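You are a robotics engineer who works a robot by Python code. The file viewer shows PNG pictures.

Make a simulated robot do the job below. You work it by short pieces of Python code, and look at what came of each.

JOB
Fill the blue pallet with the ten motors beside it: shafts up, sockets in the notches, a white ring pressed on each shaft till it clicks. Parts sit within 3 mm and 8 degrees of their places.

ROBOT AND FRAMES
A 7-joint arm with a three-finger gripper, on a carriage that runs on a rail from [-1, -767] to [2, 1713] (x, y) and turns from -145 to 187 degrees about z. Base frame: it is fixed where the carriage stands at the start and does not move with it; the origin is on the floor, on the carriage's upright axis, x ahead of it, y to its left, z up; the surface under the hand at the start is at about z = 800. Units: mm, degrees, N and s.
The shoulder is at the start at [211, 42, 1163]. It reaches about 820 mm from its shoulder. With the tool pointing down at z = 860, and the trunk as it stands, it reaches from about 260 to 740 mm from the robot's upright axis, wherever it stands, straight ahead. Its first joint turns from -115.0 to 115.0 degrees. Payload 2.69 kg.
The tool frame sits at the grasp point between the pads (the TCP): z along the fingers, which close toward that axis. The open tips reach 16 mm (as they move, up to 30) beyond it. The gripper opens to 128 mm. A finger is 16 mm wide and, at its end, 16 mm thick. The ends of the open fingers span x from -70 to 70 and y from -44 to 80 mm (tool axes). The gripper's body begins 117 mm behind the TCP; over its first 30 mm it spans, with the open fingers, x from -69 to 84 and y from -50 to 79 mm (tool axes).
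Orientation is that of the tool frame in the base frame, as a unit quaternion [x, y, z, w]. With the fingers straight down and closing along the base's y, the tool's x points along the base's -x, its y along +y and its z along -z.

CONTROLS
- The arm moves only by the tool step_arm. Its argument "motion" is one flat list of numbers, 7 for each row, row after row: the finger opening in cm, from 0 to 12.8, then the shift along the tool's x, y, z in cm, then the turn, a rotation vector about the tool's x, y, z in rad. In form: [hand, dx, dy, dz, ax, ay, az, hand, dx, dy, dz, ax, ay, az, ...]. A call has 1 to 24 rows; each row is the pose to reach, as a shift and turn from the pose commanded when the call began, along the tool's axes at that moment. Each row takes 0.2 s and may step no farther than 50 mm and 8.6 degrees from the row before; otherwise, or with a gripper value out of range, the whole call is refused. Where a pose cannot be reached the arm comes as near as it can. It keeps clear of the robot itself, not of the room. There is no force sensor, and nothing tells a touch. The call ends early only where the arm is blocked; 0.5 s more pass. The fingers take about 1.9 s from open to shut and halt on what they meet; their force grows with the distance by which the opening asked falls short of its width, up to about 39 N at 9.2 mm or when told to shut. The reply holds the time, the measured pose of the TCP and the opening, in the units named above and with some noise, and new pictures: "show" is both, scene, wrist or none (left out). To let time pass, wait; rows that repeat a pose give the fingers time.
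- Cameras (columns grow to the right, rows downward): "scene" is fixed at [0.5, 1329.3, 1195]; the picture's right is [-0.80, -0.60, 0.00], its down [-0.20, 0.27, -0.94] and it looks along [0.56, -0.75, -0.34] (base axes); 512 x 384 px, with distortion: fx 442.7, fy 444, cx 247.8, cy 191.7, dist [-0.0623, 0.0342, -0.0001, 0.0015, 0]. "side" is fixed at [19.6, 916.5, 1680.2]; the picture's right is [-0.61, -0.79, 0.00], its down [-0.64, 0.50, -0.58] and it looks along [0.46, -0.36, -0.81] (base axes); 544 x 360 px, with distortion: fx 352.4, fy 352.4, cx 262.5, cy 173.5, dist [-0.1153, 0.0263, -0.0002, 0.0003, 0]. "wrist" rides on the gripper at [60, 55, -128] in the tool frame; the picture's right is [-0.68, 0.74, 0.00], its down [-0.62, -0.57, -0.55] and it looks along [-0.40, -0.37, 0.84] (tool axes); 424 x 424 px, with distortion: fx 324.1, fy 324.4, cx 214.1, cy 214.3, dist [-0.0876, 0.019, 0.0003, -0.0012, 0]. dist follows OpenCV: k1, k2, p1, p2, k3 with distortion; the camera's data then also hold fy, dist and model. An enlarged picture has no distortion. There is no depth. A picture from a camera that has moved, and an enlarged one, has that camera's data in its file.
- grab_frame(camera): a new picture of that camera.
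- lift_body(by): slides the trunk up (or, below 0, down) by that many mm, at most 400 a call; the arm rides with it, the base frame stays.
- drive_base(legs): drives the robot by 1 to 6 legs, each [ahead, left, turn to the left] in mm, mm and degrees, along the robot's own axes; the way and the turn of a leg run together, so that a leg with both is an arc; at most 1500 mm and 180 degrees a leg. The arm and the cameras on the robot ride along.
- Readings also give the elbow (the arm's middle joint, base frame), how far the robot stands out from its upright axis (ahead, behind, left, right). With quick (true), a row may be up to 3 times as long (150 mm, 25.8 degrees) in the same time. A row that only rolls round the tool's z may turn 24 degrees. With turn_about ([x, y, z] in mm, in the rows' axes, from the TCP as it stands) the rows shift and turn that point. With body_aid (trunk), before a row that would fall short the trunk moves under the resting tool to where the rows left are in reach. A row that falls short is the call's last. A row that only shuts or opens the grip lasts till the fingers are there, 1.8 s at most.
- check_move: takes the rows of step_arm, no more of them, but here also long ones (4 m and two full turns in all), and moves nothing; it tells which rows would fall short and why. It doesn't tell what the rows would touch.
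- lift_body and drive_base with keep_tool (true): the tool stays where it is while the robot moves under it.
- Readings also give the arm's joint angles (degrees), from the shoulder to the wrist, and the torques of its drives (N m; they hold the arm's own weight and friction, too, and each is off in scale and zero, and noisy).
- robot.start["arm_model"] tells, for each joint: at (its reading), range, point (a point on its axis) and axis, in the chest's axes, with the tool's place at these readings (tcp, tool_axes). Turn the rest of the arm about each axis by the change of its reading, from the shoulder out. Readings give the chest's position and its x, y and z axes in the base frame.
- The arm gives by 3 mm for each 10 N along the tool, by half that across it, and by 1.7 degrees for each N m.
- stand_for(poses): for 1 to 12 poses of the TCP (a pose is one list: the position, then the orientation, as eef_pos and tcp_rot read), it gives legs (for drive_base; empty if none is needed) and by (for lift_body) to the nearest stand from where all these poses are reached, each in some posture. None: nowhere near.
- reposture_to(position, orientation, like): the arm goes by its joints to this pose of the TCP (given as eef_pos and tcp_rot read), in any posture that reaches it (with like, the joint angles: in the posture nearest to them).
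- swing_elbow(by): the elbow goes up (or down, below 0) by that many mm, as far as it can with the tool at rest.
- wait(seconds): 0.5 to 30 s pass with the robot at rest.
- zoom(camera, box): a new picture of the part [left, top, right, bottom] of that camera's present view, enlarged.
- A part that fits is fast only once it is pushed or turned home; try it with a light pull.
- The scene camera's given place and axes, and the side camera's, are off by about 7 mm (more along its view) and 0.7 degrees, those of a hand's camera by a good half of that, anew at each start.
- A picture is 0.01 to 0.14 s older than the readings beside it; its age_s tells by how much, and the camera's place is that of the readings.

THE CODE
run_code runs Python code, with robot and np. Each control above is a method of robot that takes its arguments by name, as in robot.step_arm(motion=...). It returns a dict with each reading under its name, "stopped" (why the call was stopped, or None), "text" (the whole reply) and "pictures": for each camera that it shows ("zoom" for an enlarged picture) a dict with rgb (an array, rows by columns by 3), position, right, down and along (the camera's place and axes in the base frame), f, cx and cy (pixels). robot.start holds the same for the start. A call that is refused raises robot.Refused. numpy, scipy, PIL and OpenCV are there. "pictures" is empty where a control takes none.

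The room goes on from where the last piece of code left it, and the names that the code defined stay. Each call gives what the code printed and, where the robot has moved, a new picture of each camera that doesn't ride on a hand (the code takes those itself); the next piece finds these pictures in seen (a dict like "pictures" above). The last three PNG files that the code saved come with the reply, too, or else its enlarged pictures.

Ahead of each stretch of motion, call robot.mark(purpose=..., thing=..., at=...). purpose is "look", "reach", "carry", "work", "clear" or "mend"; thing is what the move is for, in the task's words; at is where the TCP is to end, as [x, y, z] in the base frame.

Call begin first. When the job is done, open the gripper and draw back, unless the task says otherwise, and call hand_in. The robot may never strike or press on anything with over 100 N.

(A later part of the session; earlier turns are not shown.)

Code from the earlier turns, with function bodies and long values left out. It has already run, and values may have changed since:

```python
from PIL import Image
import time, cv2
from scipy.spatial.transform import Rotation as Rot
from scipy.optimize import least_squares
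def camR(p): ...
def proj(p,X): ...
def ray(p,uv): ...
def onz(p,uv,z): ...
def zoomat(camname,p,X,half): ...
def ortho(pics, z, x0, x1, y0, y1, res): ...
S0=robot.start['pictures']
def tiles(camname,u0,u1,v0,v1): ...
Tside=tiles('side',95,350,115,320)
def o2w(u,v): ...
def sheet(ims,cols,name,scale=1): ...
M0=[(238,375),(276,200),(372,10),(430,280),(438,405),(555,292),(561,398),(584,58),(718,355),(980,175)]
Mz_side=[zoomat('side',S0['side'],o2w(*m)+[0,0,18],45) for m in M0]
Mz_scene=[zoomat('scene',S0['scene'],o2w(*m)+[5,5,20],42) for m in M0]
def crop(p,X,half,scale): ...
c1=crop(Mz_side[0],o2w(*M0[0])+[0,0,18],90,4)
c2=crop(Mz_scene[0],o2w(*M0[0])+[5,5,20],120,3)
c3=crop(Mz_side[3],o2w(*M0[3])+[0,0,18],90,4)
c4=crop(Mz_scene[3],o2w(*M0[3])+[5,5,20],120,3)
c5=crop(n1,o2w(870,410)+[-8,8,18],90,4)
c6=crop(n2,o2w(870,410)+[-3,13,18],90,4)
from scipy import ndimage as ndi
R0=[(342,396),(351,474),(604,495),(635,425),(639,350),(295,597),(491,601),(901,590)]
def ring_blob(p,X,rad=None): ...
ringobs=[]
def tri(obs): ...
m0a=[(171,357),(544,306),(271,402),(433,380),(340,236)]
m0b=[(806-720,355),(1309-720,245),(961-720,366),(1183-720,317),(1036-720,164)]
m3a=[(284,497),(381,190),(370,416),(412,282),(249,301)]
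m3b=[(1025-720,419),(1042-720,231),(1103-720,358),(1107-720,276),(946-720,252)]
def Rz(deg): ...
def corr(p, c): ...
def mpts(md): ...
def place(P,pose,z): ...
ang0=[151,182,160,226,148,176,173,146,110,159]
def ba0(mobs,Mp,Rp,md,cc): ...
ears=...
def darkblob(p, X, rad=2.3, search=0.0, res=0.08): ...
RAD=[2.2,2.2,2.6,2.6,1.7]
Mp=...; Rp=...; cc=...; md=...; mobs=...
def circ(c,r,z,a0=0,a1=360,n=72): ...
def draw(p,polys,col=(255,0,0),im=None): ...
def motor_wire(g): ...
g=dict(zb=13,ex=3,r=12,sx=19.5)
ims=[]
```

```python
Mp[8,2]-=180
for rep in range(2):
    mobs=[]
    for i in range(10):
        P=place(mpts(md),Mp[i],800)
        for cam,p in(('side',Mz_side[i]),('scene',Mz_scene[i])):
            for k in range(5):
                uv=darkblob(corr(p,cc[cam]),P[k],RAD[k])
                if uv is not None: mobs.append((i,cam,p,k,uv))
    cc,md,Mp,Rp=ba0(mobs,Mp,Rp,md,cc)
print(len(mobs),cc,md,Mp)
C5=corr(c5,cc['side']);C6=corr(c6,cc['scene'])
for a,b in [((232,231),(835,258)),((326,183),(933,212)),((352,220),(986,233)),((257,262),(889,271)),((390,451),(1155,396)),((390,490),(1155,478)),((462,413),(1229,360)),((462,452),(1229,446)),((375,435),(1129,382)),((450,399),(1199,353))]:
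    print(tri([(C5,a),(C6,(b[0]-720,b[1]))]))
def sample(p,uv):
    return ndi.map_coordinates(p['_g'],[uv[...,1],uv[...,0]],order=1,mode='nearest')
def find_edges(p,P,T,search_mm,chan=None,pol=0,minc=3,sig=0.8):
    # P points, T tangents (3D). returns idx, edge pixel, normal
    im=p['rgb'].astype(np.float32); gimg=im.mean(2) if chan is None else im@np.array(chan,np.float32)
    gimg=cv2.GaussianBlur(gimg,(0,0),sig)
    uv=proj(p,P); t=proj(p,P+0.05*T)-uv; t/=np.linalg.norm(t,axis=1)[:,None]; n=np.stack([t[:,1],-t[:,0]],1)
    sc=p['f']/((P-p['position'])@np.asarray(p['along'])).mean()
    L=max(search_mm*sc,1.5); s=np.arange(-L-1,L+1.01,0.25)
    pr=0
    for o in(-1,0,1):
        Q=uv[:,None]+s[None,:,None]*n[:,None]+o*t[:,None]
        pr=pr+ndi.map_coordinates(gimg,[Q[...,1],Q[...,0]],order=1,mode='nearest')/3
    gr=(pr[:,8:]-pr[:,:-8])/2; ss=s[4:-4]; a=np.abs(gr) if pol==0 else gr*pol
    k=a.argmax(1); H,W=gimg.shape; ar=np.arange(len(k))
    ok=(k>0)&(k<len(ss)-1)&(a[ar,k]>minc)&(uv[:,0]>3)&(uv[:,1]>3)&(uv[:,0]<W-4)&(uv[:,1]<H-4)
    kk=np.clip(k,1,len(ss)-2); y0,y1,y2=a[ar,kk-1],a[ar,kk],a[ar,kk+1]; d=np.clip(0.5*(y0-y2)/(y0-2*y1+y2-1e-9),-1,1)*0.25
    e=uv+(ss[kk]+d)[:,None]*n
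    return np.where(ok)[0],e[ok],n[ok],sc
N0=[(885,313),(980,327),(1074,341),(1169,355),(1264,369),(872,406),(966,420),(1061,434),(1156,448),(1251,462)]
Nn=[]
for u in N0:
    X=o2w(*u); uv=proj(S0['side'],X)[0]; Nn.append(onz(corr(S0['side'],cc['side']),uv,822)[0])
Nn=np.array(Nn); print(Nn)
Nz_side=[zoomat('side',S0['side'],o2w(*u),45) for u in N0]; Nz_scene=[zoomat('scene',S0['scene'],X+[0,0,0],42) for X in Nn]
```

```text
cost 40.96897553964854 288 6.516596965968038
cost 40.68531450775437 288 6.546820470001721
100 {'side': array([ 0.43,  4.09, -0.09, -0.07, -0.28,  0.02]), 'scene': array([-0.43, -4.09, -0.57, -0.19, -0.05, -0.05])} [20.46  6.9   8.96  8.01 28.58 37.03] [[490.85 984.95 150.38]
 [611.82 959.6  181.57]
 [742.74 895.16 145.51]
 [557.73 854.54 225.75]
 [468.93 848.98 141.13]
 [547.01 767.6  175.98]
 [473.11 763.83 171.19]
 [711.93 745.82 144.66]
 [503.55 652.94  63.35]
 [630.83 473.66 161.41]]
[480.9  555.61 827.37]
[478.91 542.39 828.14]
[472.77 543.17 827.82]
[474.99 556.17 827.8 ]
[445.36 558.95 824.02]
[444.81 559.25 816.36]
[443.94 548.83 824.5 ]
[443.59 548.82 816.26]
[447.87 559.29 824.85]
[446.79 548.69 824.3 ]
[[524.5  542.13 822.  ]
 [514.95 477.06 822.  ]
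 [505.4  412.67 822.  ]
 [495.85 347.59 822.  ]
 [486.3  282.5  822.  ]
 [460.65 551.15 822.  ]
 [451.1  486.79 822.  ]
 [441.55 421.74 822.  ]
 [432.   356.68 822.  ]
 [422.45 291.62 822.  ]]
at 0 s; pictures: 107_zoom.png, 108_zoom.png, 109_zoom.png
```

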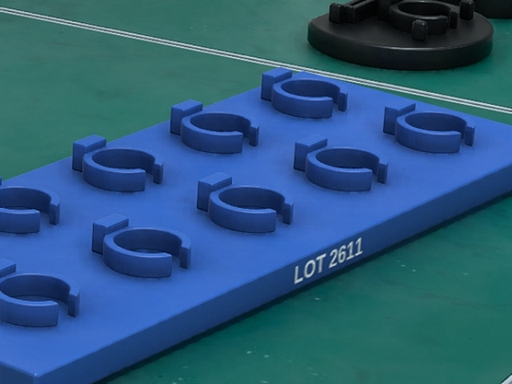

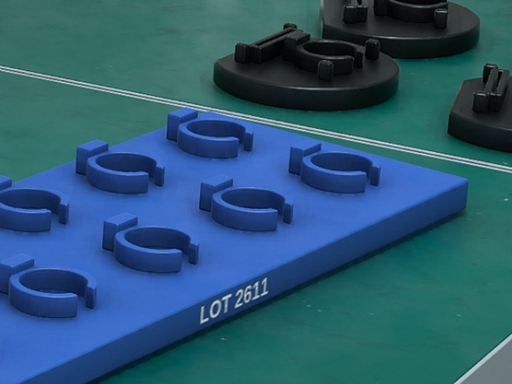

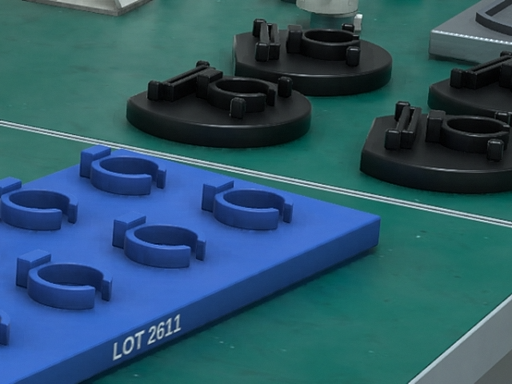

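```python
def nest_c(pal,k):
    x,y,a,px,py=pal[:5]; r,c=divmod(k,5)
    return np.array([x,y])+Rz(a)[:2,:2]@np.array([(r-0.5)*px,(c-2)*py])
def nest_curves(p,c,a,ri,ro,zt):
    # far inner top edge and near outer top edge, as seen from p
    az=np.degrees(np.arctan2(p['position'][1]-c[1],p['position'][0]-c[0])); out=[]
    for r,rng in((ri,np.arange(100,261,8)),(ro,np.arange(-70,71,8))):
        t=az+rng; t=t[np.abs((t-a+180)%360-180)>32]; tr=np.radians(t)
        out.append((np.stack([c[0]+r*np.cos(tr),c[1]+r*np.sin(tr),np.full(len(t),zt)],1),np.stack([-np.sin(tr),np.cos(tr),0*tr],1),t,r))
    return out
pal=np.array([*Nn.mean(0)[:2]-[1.3,-1.2],171.6,65,65,13,16,824.5])
for it,srch in enumerate((2.0,1.2,0.8)):
    E=[]
    for k in range(10):
        for cam,p in(('side',Nz_side[k]),('scene',Nz_scene[k])):
            q=corr(p,cc[cam]); c=nest_c(pal,k)
            for j,(P,T,t,r) in enumerate(nest_curves(q,c,pal[2],pal[5],pal[6],pal[7])):
                idx,e,n,sc=find_edges(q,P,T,srch,pol=(-1 if j==0 else 1)*0,minc=2)
                E.append((k,q,j,t[idx],e,n,sc))
    def f(x):
        r=[]
        for k,q,j,t,e,n,sc in E:
            if len(t)==0: continue
            c=nest_c(x,k); tr=np.radians(t); P=np.stack([c[0]+x[5+j]*np.cos(tr),c[1]+x[5+j]*np.sin(tr),np.full(len(t),x[7])],1)
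            r+=list(((proj(q,P)-e)*n).sum(1)/sc/0.15)
        return np.array(r)
    s=least_squares(f,pal,loss='cauchy'); pal=s.x; print(pal,np.median(np.abs(s.fun))*0.15)
ims=[]
for k in (0,4,7):
    for cam,Z,h,s in(('side',Nz_side,60,4),('scene',Nz_scene,60,4)):
        c=nest_c(pal,k); q=crop(corr(Z[k],cc[cam]),[*c,822],h,s); ims.append(draw(q,[circ(c,pal[5],pal[7],pal[2]+22,pal[2]+338),circ(c,pal[6],pal[7],pal[2]+18,pal[2]+342),circ(c,pal[6],816.4,pal[2]-100,pal[2]-18)]))
sheet(ims[0::2]+ims[1::2],3,'a.png')
def quat(yaw): return (Rot.from_euler('z',yaw,degrees=True)*Rot.from_quat([0,1,0,0])).as_quat()
poses=[[*Mp[i,:2],840,*quat(Mp[i,2]-150)] for i in (0,1,2,7,8,9)]+[[*nest_c(pal,k),860,*quat(21.5)] for k in (4,9,5)]+[[*Rp[k],828,*quat(21.5)] for k in (5,6,7)]
r=robot.stand_for(poses=[[float(v) for v in p] for p in poses]); print(r['text'])
```

```text
[471.01 416.77 171.29  63.78  65.91  12.99  15.94 823.99] 0.1298614184706387
[471.07 416.66 171.32  63.84  65.92  13.    16.12 823.98] 0.06805637864379391
[471.07 416.64 171.32  63.85  65.92  13.02  16.12 823.95] 0.07255713448029455
legs: None
by: None
at 0 s; pictures: scene, side, a.png
```

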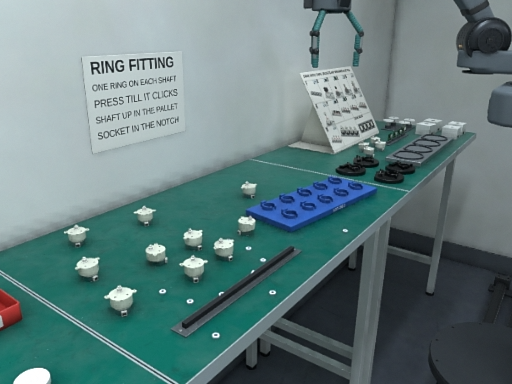

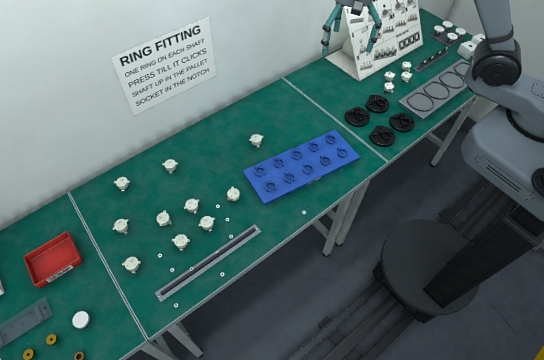

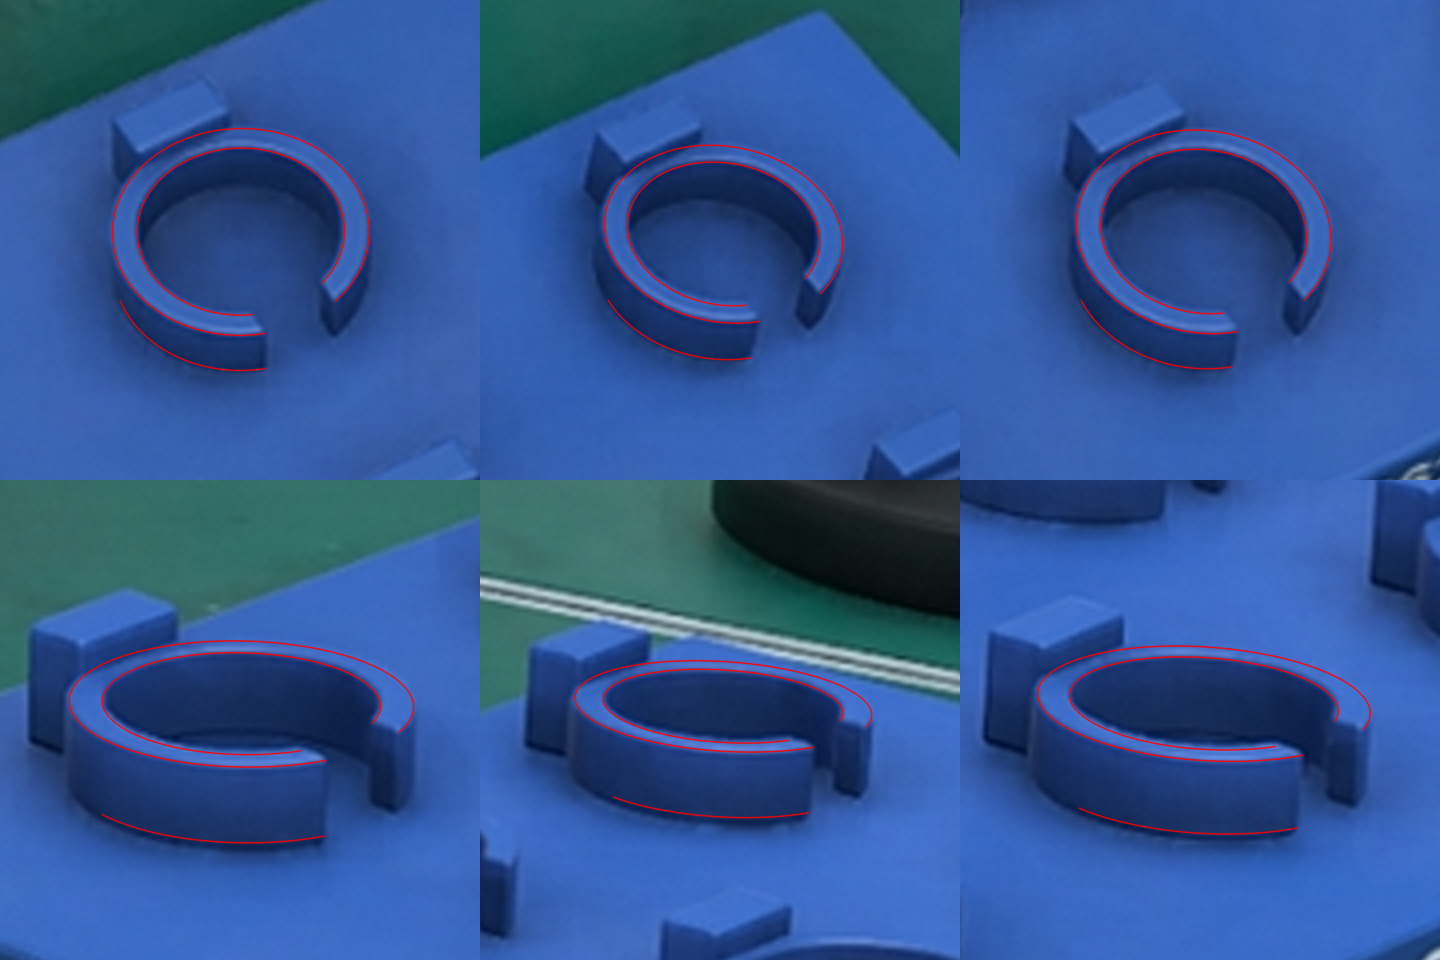

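```python
rs=[robot.grab_frame(camera='wrist') for i in range(12)]
print(rs[0].keys(), rs[0]['text'])
for r in rs: p=r['pictures']['wrist']; print(p['position'],np.array(p['along'])*1000,np.array(p['right'])*1000)
AM=robot.start['arm_model']
def fk(q):
    T=np.eye(4); pts=[]
    for i in range(7):
        a=np.array(AM['axis'][i]);a=a/np.linalg.norm(a);p=np.array(AM['point'][i]); R=Rot.from_rotvec(a*np.radians(q[i]-AM['at'][i])).as_matrix()
        pts.append(T[:3,:3]@p+T[:3,3])
        M=np.eye(4);M[:3,:3]=R;M[:3,3]=p-R@p;T=T@M
    return T[:3,:3]@np.array(AM['tcp'])+T[:3,3],T[:3,:3]@np.array(AM['tool_axes']).T,np.array(pts)
RG=np.array(AM['range'])
def ik(pos,Rm,chest,q0=None,w=0.002):
    q0=np.array(AM['at'] if q0 is None else q0,float)
    def f(q):
        p,R,_=fk(q); return np.r_[p+chest-pos,Rot.from_matrix(R@Rm.T).as_rotvec()*300,(q-q0)*w]
    s=least_squares(f,np.clip(q0,RG[:,0]+.01,RG[:,1]-.01),bounds=(RG[:,0],RG[:,1])); return s.x,np.linalg.norm(s.fun[:6])
def Rtool(yaw): return Rot.from_quat(quat(yaw)).as_matrix()
for ch in (1182.5,1130,1100):
    print(ch,ik(np.array([742.7,895,842]),Rtool(-4.5),np.array([0,895,ch])))
for yb in (640,700):
  for nm,P,yw in [('m7',[*Mp[7,:2],842],-5),('m1',[*Mp[1,:2],842],31),('m9',[*Mp[9,:2],842],11),('m3',[*Mp[3,:2],842],75),('m8',[*Mp[8,:2],842],-87),('n4',[*nest_c(pal,4),858],21),('n5',[*nest_c(pal,5),858],21),('r7',[*Rp[7],828],21),('r6',[*Rp[6],828],21),('r5',[*Rp[5],828],21)]:
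    print(yb,nm,*ik(np.array(P),Rtool(yw),np.array([0,yb,1182.5])))
for yw in (-4.5,): print(robot.stand_for(poses=[[742.7,895,842,*map(float,quat(yw))]])['text'],robot.stand_for(poses=[[730,895,842,*map(float,quat(yw))]])['text'])
```

```text
dict_keys(['stopped', 'text', 'taken', 'pictures']) taken
[ 489.9  273.3 1256.1] [ 403.7 -373.3 -835.2] [677.7 735.3  -1.1]
[ 489.9  273.3 1256.1] [ 403.7 -373.3 -835.2] [677.7 735.3  -1.1]
[ 489.9  273.3 1256.1] [ 403.7 -373.3 -835.2] [677.7 735.3  -1.1]
[ 489.9  273.3 1256.1] [ 403.7 -373.3 -835.2] [677.7 735.3  -1.1]
[ 489.9  273.3 1256.1] [ 403.7 -373.3 -835.2] [677.7 735.3  -1.1]
[ 489.9  273.3 1256.1] [ 403.7 -373.3 -835.2] [677.7 735.3  -1.1]
[ 489.9  273.3 1256.1] [ 403.7 -373.3 -835.2] [677.7 735.3  -1.1]
[ 489.9  273.3 1256.1] [ 403.7 -373.3 -835.2] [677.7 735.3  -1.1]
[ 489.9  273.3 1256.1] [ 403.7 -373.3 -835.2] [677.7 735.3  -1.1]
[ 489.9  273.3 1256.1] [ 403.7 -373.3 -835.2] [677.7 735.3  -1.1]
[ 489.9  273.3 1256.1] [ 403.7 -373.3 -835.2] [677.7 735.3  -1.1]
[ 489.9  273.3 1256.1] [ 403.7 -373.3 -835.2] [677.7 735.3  -1.1]
1182.5 (array([  0.  ,  -0.01,  89.63,  15.52, -26.03,  88.65, -21.54]), np.float64(2.929559563227538))
1130 (array([  0.01,  -0.01,  83.9 ,  15.55, -29.27,  96.5 , -24.77]), np.float64(0.42786132309713426))
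1100 (array([  0.01,  -0.01,  80.64,  15.54, -31.17, 100.83, -26.68]), np.float64(0.7200579520426363))
640 m7 [ -7.1   -2.78  76.37  45.73 -18.63  67.97  -3.76] 0.00018479068787269316
640 m1 [-20.13 -13.16  70.59  59.38 -15.63  58.45 -13.35] 7.148452261023354e-05
640 m9 [ 15.49   1.02  61.76  81.38 -11.09  42.81 -38.62] 0.00012217724654762355
640 m3 [ -2.48 -28.89  56.55  95.53  -8.24  32.35 -51.9 ] 0.0001772985638171521
640 m8 [-30.49  42.7   48.84 120.9   -2.94  11.85  71.79] 0.0003444826046178762
640 n4 [ 35.1    7.24  53.87  96.59  -8.75  34.24 -72.11] 0.00021700968358340477
640 n5 [  4.47  12.9   42.35 137.66 -32.88  -0.01  -5.49] 0.0002890206126222106
640 r7 [-16.35  67.3   49.74 147.     4.86 -19.36 -67.06] 0.000397031708161801
640 r6 [ 20.9  -81.55  49.35 134.66   1.09  -4.63  40.87] 0.00034055761601712914
640 r5 [ -6.85 -60.38  51.39 120.91  -2.19   8.89  43.97] 0.00031950114498193914
700 m7 [ -2.47  -2.05  74.06  51.13 -17.42  64.21  -7.92] 0.00012621528520290122
700 m1 [-13.72 -15.39  65.01  73.08 -12.77  48.78 -14.67] 7.394994761083968e-05
700 m9 [ 19.71   2.57  65.04  73.01 -12.78  48.83 -46.09] 0.00010783453830117742
700 m3 [  3.62 -29.37  54.24 102.3   -6.87  27.15 -56.15] 0.00021662869951839564
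700 m8 [-24.38  44.79  49.2  119.44  -3.27  13.13  63.27] 0.0003027164271338244
700 n4 [ 38.75   8.09  59.59  81.59 -11.73  45.13 -79.59] 0.00017128631591309152
700 n5 [ 25.83  -8.66  42.99 133.67  -0.89   3.86 -39.22] 0.0009292058713380823
700 r7 [  4.07  48.96  49.74 147.     4.86 -19.36 -69.14] 0.0004075128576009018
700 r6 [ 32.81 -86.81  49.17 139.12   2.37  -9.58  35.42] 0.00036900659316135284
700 r5 [  0.09 -64.22  49.71 130.87  -0.27  -0.68  43.74] 0.0012086434904956475
legs: None
by: None legs: [[0.9, 899.0, 0.0], [0.0, 0.0, -15.0]]
by: 0.0
at 0 s; pictures: scene, side
```

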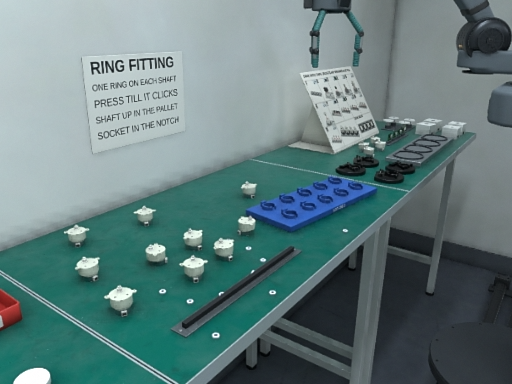

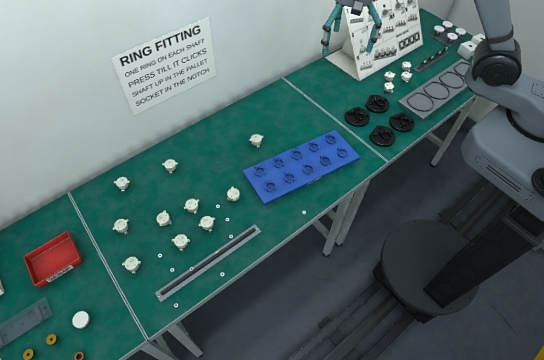

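```python
W0=S0['wrist']
print('wall',onz(W0,[[180,307],[212,284],[311,222],[380,176]],800))
print('pallet corner wrist',onz(W0,[[195,44]],816), 'nest block',onz(W0,[[216,11]],827))
qs=corr(S0['side'],cc['side'])
print(onz(qs,[[70,192],[283,78],[0,229],[170,140]],800))
print(nest_c(pal,4))
for ch in (1100,1050,1000):
  for yb in (680,):
   q0=None
   for nm,P,yw in [('m7',[*Mp[7,:2],842],-5),('m1',[*Mp[1,:2],842],31),('n4',[*nest_c(pal,4),858],21),('n5',[*nest_c(pal,5),858],21),('r7',[*Rp[7],828],21),('r6',[*Rp[6],828],21),('r2',[*Rp[2],828],21),('r5',[*Rp[5],828],21)]:
    print(ch,yb,nm,*ik(np.array(P),Rtool(yw),np.array([0,yb,ch])))
z=robot.zoom(camera='scene',box=[270,0,400,98]); Image.fromarray(z['pictures']['zoom']['rgb']).save('a.png')
Image.fromarray(robot.zoom(camera='side',box=[360,0,544,360])['pictures']['zoom']['rgb']).save('b.png')
```

```text
wall [[ 832.88 -140.54  800.  ]
 [ 828.45  -44.98  800.  ]
 [ 835.34  181.78  800.  ]
 [ 836.27  314.55  800.  ]]
pallet corner wrist [[502.48 229.27 816.  ]] nest block [[493.29 272.75 827.  ]]
[[ 832.23 1041.92  800.  ]
 [ 835.32  188.83  800.  ]
 [ 839.55 1265.27  800.  ]
 [ 822.97  690.77  800.  ]]
[482.72 281.5 ]
1100 680 m7 [ -3.76  -2.64  64.13  52.15 -21.03  75.11  -9.64] 0.00013966190341820972
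1100 680 m1 [-15.97 -14.56  55.76  70.8  -16.9   62.57 -17.38] 4.6427973272009746e-05
1100 680 n4 [ 38.47   6.62  46.23  87.38 -14.32  54.11 -80.43] 0.00015117349665228435
1100 680 n5 [ 23.63  -9.31  24.85 135.56  -5.71  22.65 -41.06] 0.0002642001039865101
1100 680 r7 [ -8.66  63.7   27.99 147.    -1.39   5.79 -77.55] 0.0011121999533499636
1100 680 r6 [ 19.24 -74.62  27.99 147.    -1.39   5.79  32.87] 0.0003784415442706111
1100 680 r2 [ 17.52 -43.71  27.99 147.    -1.39   5.79   3.69] 0.0003640755570514547
1100 680 r5 [-15.33 -45.57  30.62 137.77  -3.34  13.41  36.52] 0.00028992328404161394
1050 680 m7 [ -3.8   -2.59  59.97  48.71 -24.48  84.64 -13.11] 0.00020185788376763823
1050 680 m1 [-16.55 -13.79  50.64  68.55 -19.81  71.53 -20.48] 4.9558798872024504e-05
1050 680 n4 [ 39.23   5.59  40.78  84.66 -17.32  63.91 -83.15] 0.00013535029782516374
1050 680 n5 [ 23.64  -9.33  15.54 132.55  -9.5   37.02 -44.83] 0.0002016208292653786
1050 680 r7 [ -5.51  59.47  14.86 147.    -5.27  20.98 -80.27] 0.0005412101112691192
1050 680 r6 [ 16.34 -71.1   14.86 147.    -5.27  20.98  28.45] 0.00035093147055791904
1050 680 r2 [ 13.24 -37.08  14.86 147.    -5.27  20.98  -2.47] 0.000303063057646269
1050 680 r5 [-24.11 -32.52  18.35 139.92  -6.35  25.14  29.25] 0.0002380021331083522
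1000 680 m7 [ -4.12  -2.17  58.17  40.33 -29.85  97.85 -18.57] 0.00039430257300592946
1000 680 m1 [-17.47 -12.57  46.91  63.56 -23.63  82.37 -24.6 ] 8.920521937821661e-05
1000 680 n4 [ 40.06   4.45  36.65  79.57 -21.06  75.19 -86.58] 0.00013290020137667267
1000 680 n5 [ 23.94  -9.8    8.11 127.3  -13.69  51.96 -48.85] 0.00016103022434026188
1000 680 r7 [  3.88  45.69   0.84 147.    -9.57  37.31 -80.16] 0.0005017344776863673
1000 680 r6 [  8.17 -60.32   0.84 147.    -9.57  37.31  21.56] 0.0003336256931964332
1000 680 r2 [  2.08 -18.42   1.89 145.65  -9.67  37.65 -14.35] 0.0001846957283488707
1000 680 r5 [-27.37 -27.41   8.28 136.84 -10.44  40.5   23.32] 0.00018917177311699005
at 0 s; pictures: a.png, b.png
```

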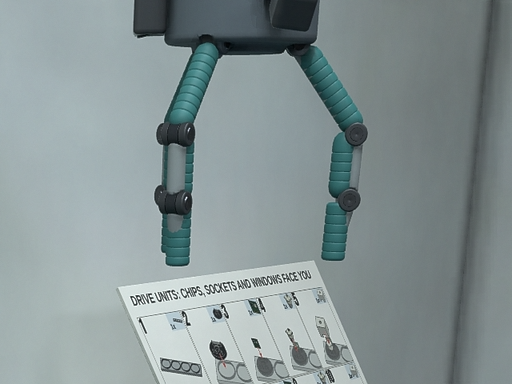

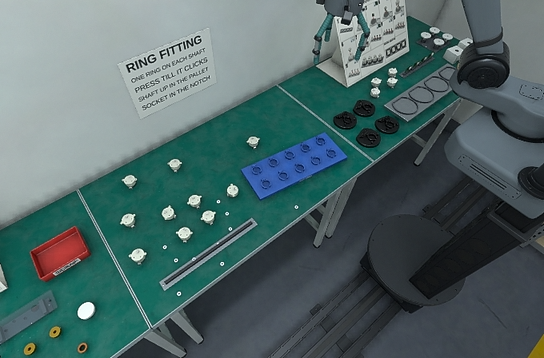

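```python
LOG=[]
def rec(r,tag=''):
    LOG.append((tag,{k:v for k,v in r.items() if k not in('pictures','text')}))
    print(tag,'t',r['time'],'pos',r['eef_pos'],'q',r['tcp_rot'],'gap',r['finger_gap'],'stopped',r['stopped'],'J',r['joint angles'],'chest',r['chest position'])
    return r
def wtiles(n=2):
    out=[]; w=424/n
    for i in range(n):
        for j in range(n):
            out.append(robot.zoom(camera='wrist',box=[j*w,i*w,(j+1)*w,(i+1)*w])['pictures']['zoom'])
    return out
WT0=wtiles(3)
robot.mark(purpose='reach',thing='motor',at=[550,999,1018])
r=rec(robot.drive_base(legs=[[0,780,0]]),'drive'); print(r['text'])
W1=robot.grab_frame(camera='wrist')['pictures']['wrist']; WT1=wtiles(3)
Image.fromarray(W1['rgb']).resize((848,848)).save('w.png')
```

```text
drive t 4.3 pos [549.8, 992.1, 1127.3] q [-0.003, 1.0, 0.001, 0.0] gap 128.0 stopped None J [-15.6, -11.7, 23.6, 80.7, -26.7, 90.2, 0.8] chest [0.4, 771.5, 1182.5]
time: 4.3
eef_pos: [549.8, 992.1, 1127.3]
tcp_rot: [-0.003, 1.0, 0.001, 0.0]
finger_gap: 128.0
joint angles: [-15.6, -11.7, 23.6, 80.7, -26.7, 90.2, 0.8]
joint torques: [1.29, -1.64, -14.89, -2.93, 0.0, -0.14, 0.08]
elbow: [345.0, 885.0, 1430.7]
trunk travel left (down, up): [-800.0, 190.0]
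robot x, y, heading: [1.1, 770.5, 0.2]
stands out: [631.0, 219.0, 1152.0, 1749.0]
chest position: [0.4, 771.5, 1182.5]
chest axes: [[1.0, 0.006, -0.0001], [-0.006, 1.0, 0.0009], [0.0001, -0.0009, 1.0]]
at 4 s; pictures: scene, side, w.png
```

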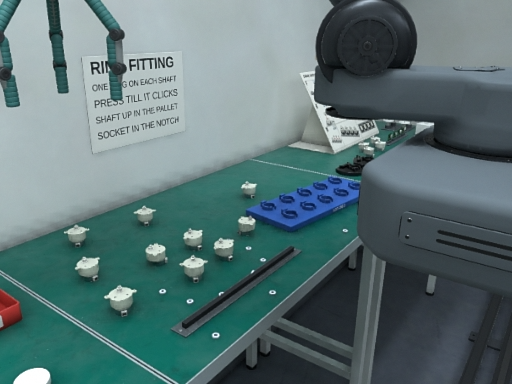

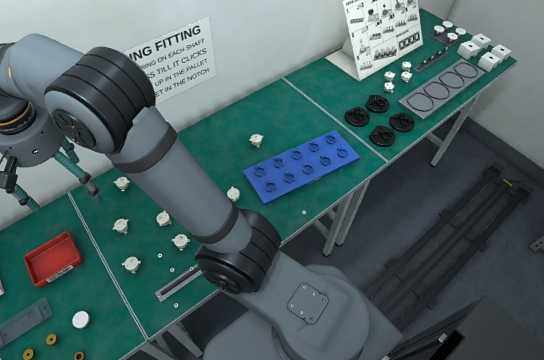

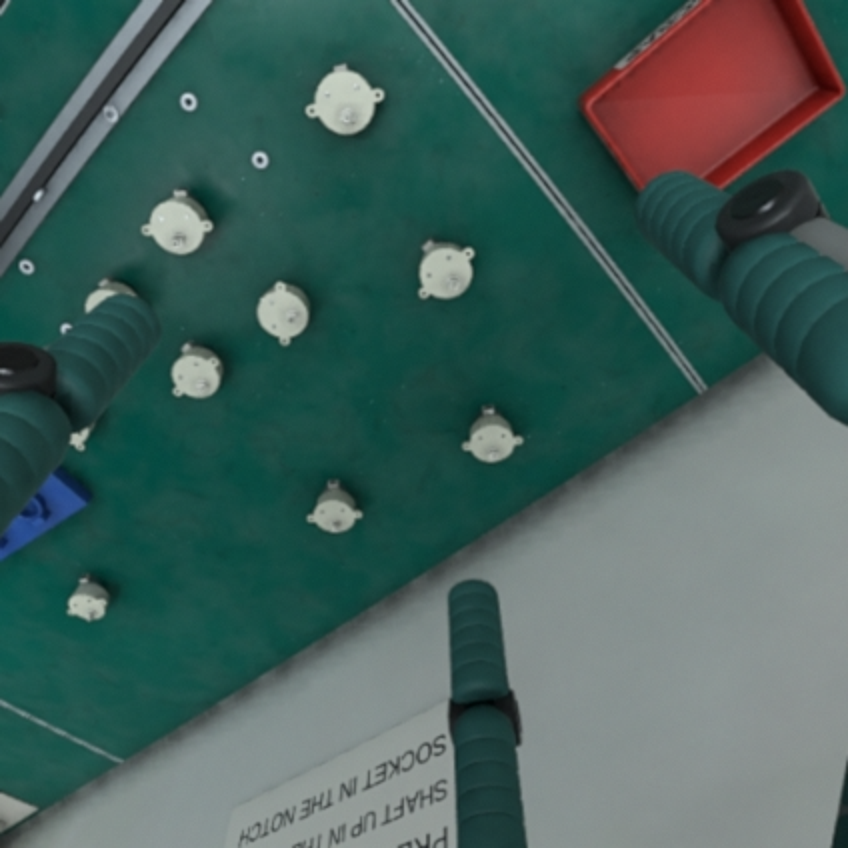

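```python
def pose_of(r): return np.array(r['eef_pos'],float),Rot.from_quat(r['tcp_rot']).as_matrix()
P1,R1=pose_of(LOG[-1][1])
print({k:v for k,v in W1.items() if k!='rgb'})
print('cam in tool',(W1['position']-P1)@R1, camR(W1)@R1)
print('cam in tool',(W0['position']-np.array(robot.start['eef_pos']))@Rot.from_quat(robot.start['tcp_rot']).as_matrix(), camR(W0)@Rot.from_quat(robot.start['tcp_rot']).as_matrix()*1000)
F1=[robot.zoom(camera='scene',box=b)['pictures']['zoom'] for b in ([0,45,86,110],[75,45,161,110])]
ims=[]
for i in (0,1,2,3,4,7):
    p=zoomat('wrist',W1,[*Mp[i,:2],825],36); ims.append(draw(p,[place(w,Mp[i],800) for w in motor_wire(g)[:1]]))
sheet(ims,3,'a.png'); sheet([f['rgb'] for f in F1],2,'b.png')
```

```text
{'position': array([ 489. , 1046.6, 1256.6]), 'right': array([0.67, 0.74, 0.  ]), 'down': array([ 0.62, -0.56,  0.55]), 'along': array([ 0.41, -0.37, -0.84]), 'f': 324.1, 'cx': 214.1, 'cy': 214.3, 'fy': 324.4, 'dist': array([-0.09,  0.02,  0.  , -0.  ,  0.  ]), 'model': 'radial', 'age_s': 0.131}
cam in tool [  60.47   55.12 -129.19] [[-0.68  0.73 -0.  ]
 [-0.61 -0.57 -0.55]
 [-0.4  -0.37  0.84]]
cam in tool [  59.65   53.92 -128.33] [[-676.21  736.71    1.  ]
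 [-616.83 -565.44 -547.54]
 [-402.81 -370.87  836.78]]
at 4 s; pictures: a.png, b.png
```

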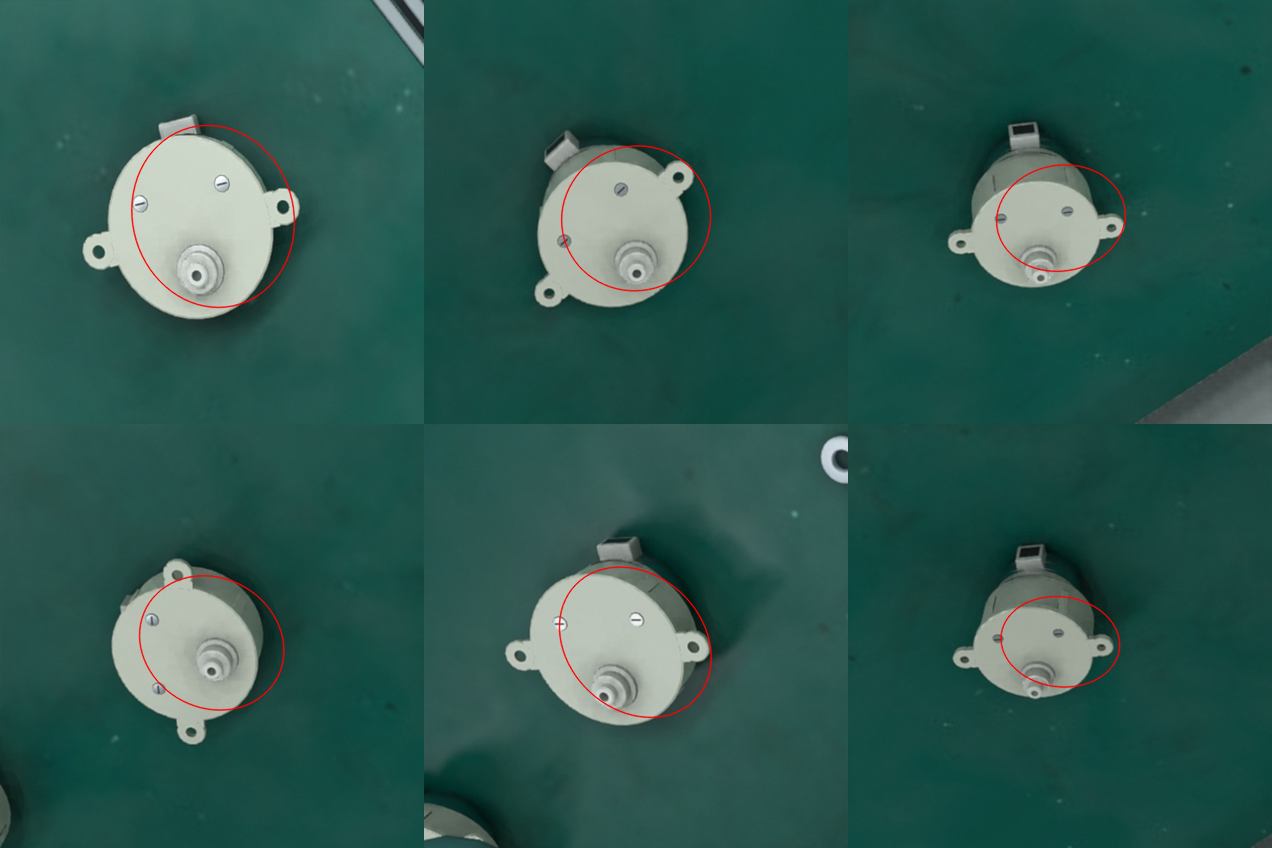

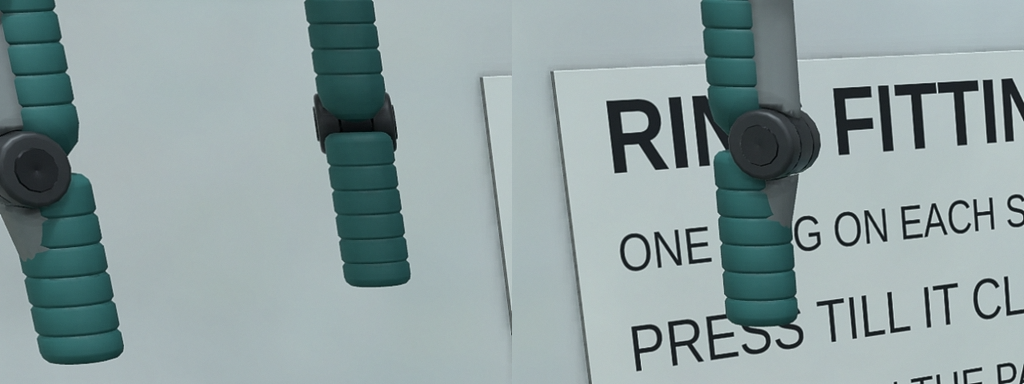

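```python
def orth_patch(p,c,z,half,res,ang=0):
    g_=np.arange(-half,half+1e-6,res); gx,gy=np.meshgrid(g_,g_); L=np.stack([gx.ravel(),gy.ravel(),np.zeros(gx.size)],1)
    P=L@Rz(ang).T+[c[0],c[1],z]; uv=proj(p,P).reshape(gx.shape+(2,)).astype(np.float32)
    return cv2.remap(p['rgb'],uv[...,0],uv[...,1],cv2.INTER_LINEAR),g_
def coarse_motor(p,pose,z0,rng=9):
    res=0.25; im,g_=orth_patch(p,pose,z0+md[4],27+rng,res,pose[2]); im=im[...,0].astype(np.float32)
    t=np.arange(-27,27+1e-6,res); gx,gy=np.meshgrid(t,t)
    T=(np.hypot(gx,gy)<17.5)|(np.hypot(gx,np.abs(gy)-md[0])<3.3)|((np.abs(gx)<3)&(np.abs(gy)<md[0])); T&=~(np.hypot(gx,np.abs(gy)-md[0])<1.3)
    def gm(a): a=cv2.GaussianBlur(a.astype(np.float32),(0,0),1.5); return np.gradient(a)
    ay,ax=gm(im); ty,tx=gm(T)
    sc=cv2.matchTemplate(ax,tx,cv2.TM_CCORR)+cv2.matchTemplate(ay,ty,cv2.TM_CCORR)
    iy,ix=np.unravel_index(sc.argmax(),sc.shape); d=np.array([ix,iy])*res-rng
    return np.r_[np.asarray(pose[:2])+Rz(pose[2])[:2,:2]@d,pose[2]]
def motor_feats(p,pose,z0,ks=(0,1,4),rng=9):
    ps=coarse_motor(p,pose,z0,rng) if rng else pose; P=place(mpts(md),ps,z0); out={}
    for k in ks:
        uv=darkblob(p,P[k],RAD[k])
        if uv is not None and np.linalg.norm(onz(p,uv,P[k,2])[0]-P[k])<1.3: out[k]=uv
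    return out
def inview(p,X,m=25):
    c=(np.asarray(X)-p['position'])@camR(p).T
    if c[2]<30 or np.hypot(c[0],c[1])/c[2]>1.0: return False
    u,v=proj(p,X)[0]; H,W=p['rgb'].shape[:2]; return m<u<W-m and m<v<H-m
def wzoom(W,X,half_mm,q=None):
    q=q or W; d=np.dot(np.asarray(X)-q['position'],q['along']); h=max(35.4,half_mm*W['f']/d)
    u,v=proj(q,X)[0]; u=np.clip(u,h,424-h); v=np.clip(v,h,424-h)
    return robot.zoom(camera='wrist',box=[float(u-h),float(v-h),float(u+h),float(v+h)])['pictures']['zoom']
SHOTS=[]; WOBS=[]
def shot(r,motors=(),rings=(),corrf=lambda p:p,rng=9):
    W=robot.grab_frame(camera='wrist')['pictures']['wrist']; si=len(SHOTS); SHOTS.append(dict(W=W,r={k:v for k,v in r.items() if k not in('pictures','text')})); ims=[]
    for i in motors:
        X=np.r_[Mp[i,:2],ZT+28]
        if not inview(corrf(W),X): continue
        p=wzoom(W,X,38,corrf(W)); ft=motor_feats(corrf(p),Mp[i],ZT,rng=rng); im=p['rgb'].copy()
        for k,uv in ft.items(): WOBS.append((si,'m',i,k,p,uv)); cv2.circle(im,(int(uv[0]*16),int(uv[1]*16)),32,(255,0,0),-1,cv2.LINE_AA,4)
        ims.append(im)
    for i in rings:
        X=np.r_[Rp[i],ZT+1.6]
        if not inview(corrf(W),X,12): continue
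        p=wzoom(W,X,20,corrf(W)); b=ring_blob(corrf(p),X,10); im=p['rgb'].copy()
        if b is not None: uv=b[1]; WOBS.append((si,'r',i,0,p,uv)); cv2.circle(im,(int(uv[0]*16),int(uv[1]*16)),32,(255,0,0),-1,cv2.LINE_AA,4)
        ims.append(im)
    return W,ims
ZT=800.
W,ims=shot(LOG[-1][1],(0,1,2,3,4,5,7,9),(0,1,2)); sheet(ims,4,'a.png',0.7)
r=rec(robot.lift_body(by=-110),'trunk'); print(r['text'])
W,ims=shot(r,range(10),range(8)); sheet(ims,4,'b.png',0.7)
Image.fromarray(W['rgb']).resize((848,848)).save('w.png')
F2=[robot.zoom(camera='scene',box=b)['pictures']['zoom'] for b in ([10,130,96,195],[85,130,171,195])]
```

```text
trunk t 6.1 pos [549.8, 993.8, 1018.6] q [-0.003, 1.0, 0.001, 0.001] gap 128.0 stopped None J [-15.6, -11.8, 23.7, 80.7, -26.6, 90.1, 0.8] chest [1.1, 771.9, 1074.7]
time: 6.1
eef_pos: [549.8, 993.8, 1018.6]
tcp_rot: [-0.003, 1.0, 0.001, 0.001]
finger_gap: 128.0
joint angles: [-15.6, -11.8, 23.7, 80.7, -26.6, 90.1, 0.8]
joint torques: [1.32, -1.28, -14.3, -2.95, -0.05, -0.14, 0.16]
elbow: [340.8, 881.6, 1321.8]
trunk travel left (down, up): [-690.0, 300.0]
robot x, y, heading: [1.1, 770.9, 0.2]
stands out: [630.0, 219.0, 1152.0, 1750.0]
chest position: [1.1, 771.9, 1074.7]
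chest axes: [[1.0, 0.0061, 0.0002], [-0.0061, 1.0, 0.0001], [-0.0002, -0.0001, 1.0]]
at 6 s; pictures: scene, side, a.png, b.png, w.png
```

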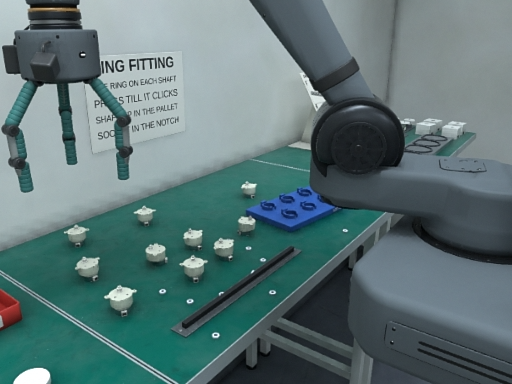

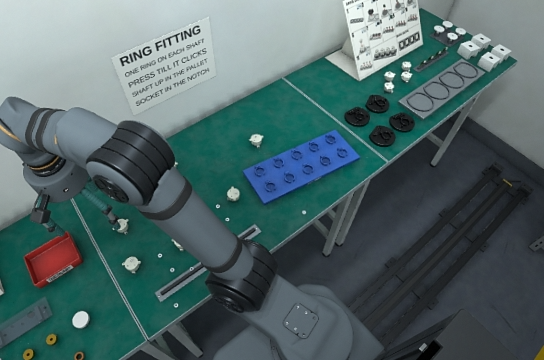

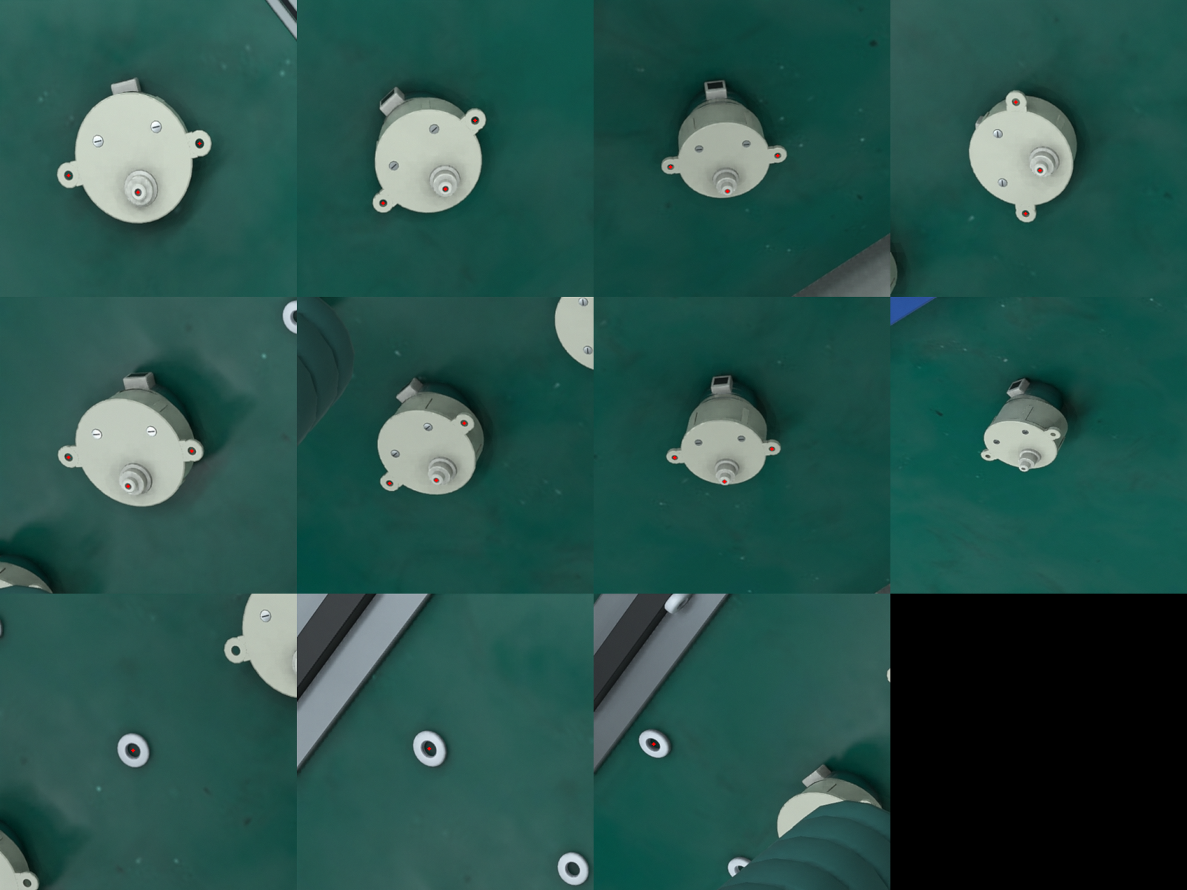

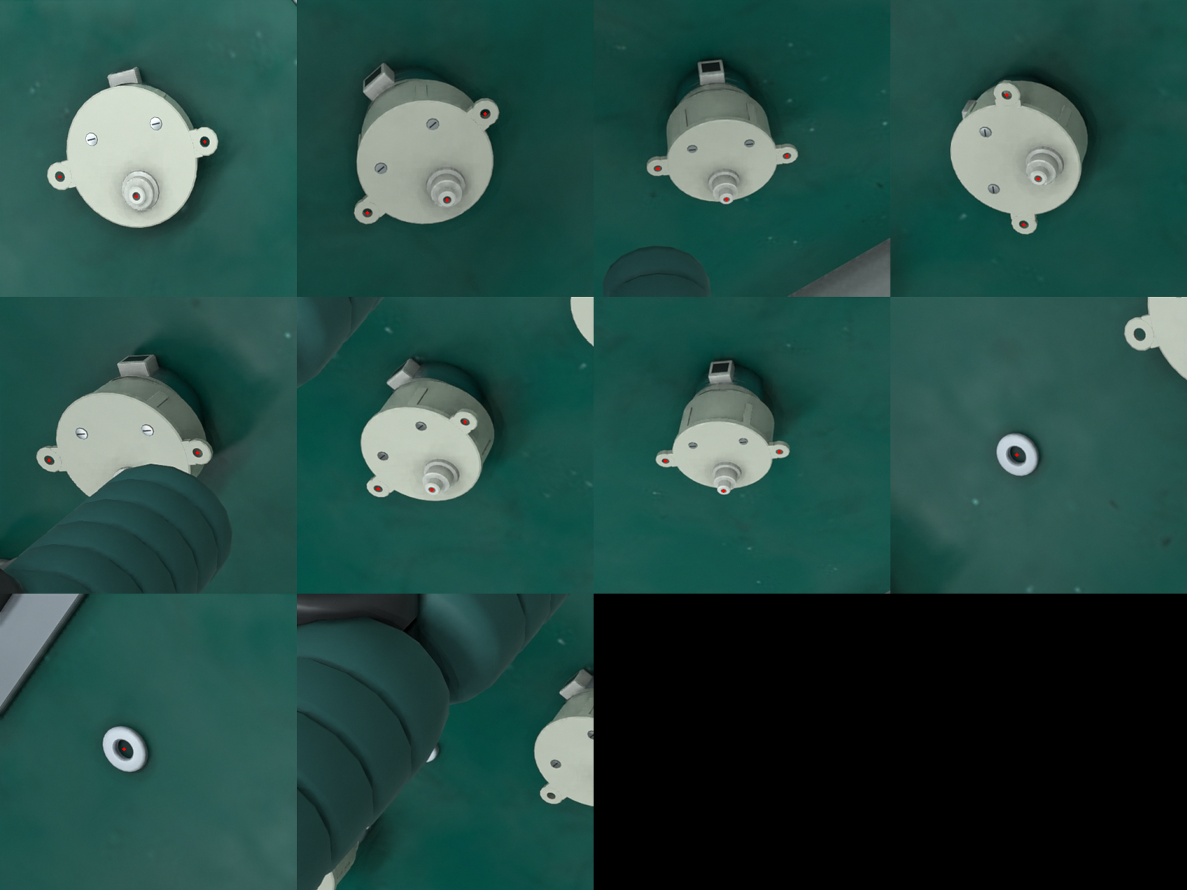

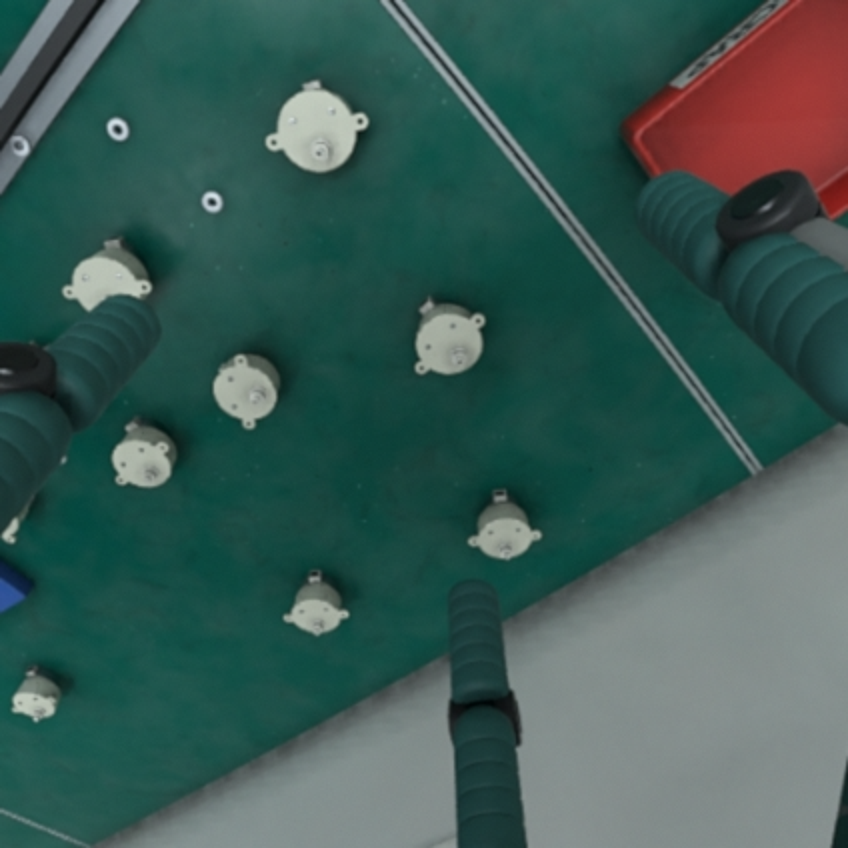

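```python
CT=np.array([60,55,-128.]); 
_al=np.array([-0.4028,-0.3709,0.8368]); _ri=np.array([-0.6762,0.7367,0.0])
def tool_from_cam(W):
    Rt=camR(W).T@CR; return W['position']-Rt@CT,Rt
_al/=np.linalg.norm(_al); _ri-=_al*(_ri@_al); _ri/=np.linalg.norm(_ri); CR=np.array([_ri,np.cross(_al,_ri),_al])
for s_ in SHOTS:
    W=s_['W']; P,R=pose_of(s_['r']); Pt,Rt=tool_from_cam(W)
    print(W['position'],np.array(W['along'])*1000,np.array(W['right'])*1000,'tcp from cam',Pt,'read',P,np.degrees(Rot.from_matrix(Rt@Rtool(0).T).as_rotvec()),np.degrees(Rot.from_matrix(R@Rtool(0).T).as_rotvec()))
Pt,Rt=tool_from_cam(W0); print(Pt,np.degrees(Rot.from_matrix(Rt@Rtool(0).T).as_rotvec()))
def corrw(p,he,sc=np.zeros(6)):
    # he: hand-eye correction in camera axes; sc: per-shot correction (world shift, world rot about the camera)
    R=camR(p); pos=p['position']+R.T@he[:3]+sc[:3]
    R2=Rot.from_rotvec(np.radians(he[3:])).as_matrix().T@R@Rot.from_rotvec(np.radians(sc[3:])).as_matrix().T
    q=dict(p); q['position']=pos; q['right'],q['down'],q['along']=R2; return q
def nrm(p,uv):
    d=ray(p,uv)[0]@camR(p).T; return d[:2]/d[2]
FIXOBS=[(cam,'m',i,k,nrm(p,uv)) for i,cam,p,k,uv in mobs]+[(cam,'r',i,0,nrm(p,uv)) for i,cam,p,uv in ringobs]
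EXTRA=[]   # (camname, world point, normalised obs, sigma)
def ba(he0,verbose=True,sp=0.4,sr=0.07):
    global cc,md,Mp,Rp,ZT,HE,SC
    ns=len(SHOTS); obs=[({'side':0,'scene':1}[c],t,i,k,n) for c,t,i,k,n in FIXOBS]+[(2+si,t,i,k,nrm(p,uv)) for si,t,i,k,p,uv in WOBS]
    ci=np.array([o[0] for o in obs]); pi=np.array([o[2]*5+o[3] if o[1]=='m' else 50+o[2] for o in obs]); nn=np.array([o[4] for o in obs]); sg=np.array([0.1 if o[1]=='m' else 0.15 for o in obs])
    nr=len(Rp); x0=np.r_[cc['side'],cc['scene'],he0,ZT,md,Mp.ravel(),Rp.ravel(),np.zeros(6*ns)]
    def un(x): return x[:6],x[6:12],x[12:18],x[18],x[19:25],x[25:55].reshape(10,3),x[55:55+2*nr].reshape(-1,2),x[55+2*nr:].reshape(-1,6)
    def f(x):
        a,b,he,zt,m,M,R,sc=un(x)
        cams=[corr(S0['side'],a),corr(S0['scene'],b)]+[corrw(SHOTS[j]['W'],he,sc[j]) for j in range(ns)]
        CP=np.array([c['position'] for c in cams]); CRs=np.array([[c['right'],c['down'],c['along']] for c in cams])
        P=mpts(m); X=np.vstack([place(P,M[i],zt) for i in range(10)]+[np.c_[R,np.full(nr,zt+1.6)]])
        c=np.einsum('nij,nj->ni',CRs[ci],X[pi]-CP[ci]); r=((c[:,:2]-nn*c[:,2:])/sg[:,None]).ravel()
        ex=[]
        for cam,Xw,n,s_ in EXTRA:
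            j={'side':0,'scene':1}[cam]; c=CRs[j]@(Xw-CP[j]); ex+=list((c[:2]-n*c[2])/s_)
        rr=np.sign(r)*np.sqrt(2*2*(np.sqrt(1+r*r/2)-1))
        return np.r_[rr,ex,a[:3]/5,a[3:]/.45,b[:3]/5,b[3:]/.45,he[:3]/2.5,he[3:]/.27,(zt-800)/10,(sc[:,:3]/sp).ravel(),(sc[:,3:]/sr).ravel(),(m[0]-20.5)/0.1]
    s=least_squares(f,x0); a,b,HE,ZT,md,Mp,Rp,SC=un(s.x); cc={'side':a,'scene':b}
    sd=np.sqrt(np.diag(np.linalg.inv(s.jac.T@s.jac)))
    if verbose: print('cost',s.cost,len(s.fun),'\nside',a,'\nscene',b,'\nHE',HE,'+-',sd[12:18],'\nZT',ZT,'+-',sd[18],'md',md,'\nsdM',sd[25:28],'\nSC',SC)
ba(np.zeros(6)); print(Mp)
sheet([f['rgb'] for f in F1+F2],2,'a.png',1.3)
```

```text
[ 489.  1046.6 1256.6] [ 406.3 -367.4 -836.6] [673.7 739.    2.6] tcp from cam [ 549.53  992.12 1128.63] read [ 549.8  992.1 1127.3] [ 0.13 -0.14  0.23] [0.11 0.   0.34]
[ 488.5 1048.9 1147.7] [ 407.3 -368.5 -835.6] [671.9 740.6   0.9] tcp from cam [ 549.18  994.26 1019.87] read [ 549.8  993.8 1018.6] [-0.01 -0.15  0.36] [ 0.11 -0.11  0.34]
[ 550.05  217.93 1128.33] [-0.13 -0.1  -0.09]
cost 64.6907791440962 354 
side [-0.55  2.25  2.91 -0.04 -0.32 -0.31] 
scene [ 1.29 -5.67  3.36 -0.17 -0.06 -0.38] 
HE [ 0.46 -1.66  1.15 -0.26  0.17 -0.11] +- [2.11 2.07 2.06 0.06 0.12 0.16] 
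ZT 804.1157057473594 +- 2.4814895871038374 md [20.44  6.89  8.95  7.99 28.52 36.98] 
sdM [2.16 2.15 0.21] 
SC [[-0.48  0.81  0.1  -0.07  0.01  0.08]
 [ 0.47 -0.79 -0.15  0.07 -0.03 -0.07]]
[[490.4  980.87 150.05]
 [611.21 954.81 181.21]
 [741.67 889.67 145.21]
 [556.46 850.15 225.41]
 [467.71 845.1  140.78]
 [545.22 763.41 175.66]
 [471.35 760.04 170.85]
 [709.94 740.66 144.36]
 [501.1  649.1   63.01]
 [627.19 469.3  161.04]]
at 6 s; pictures: a.png
```

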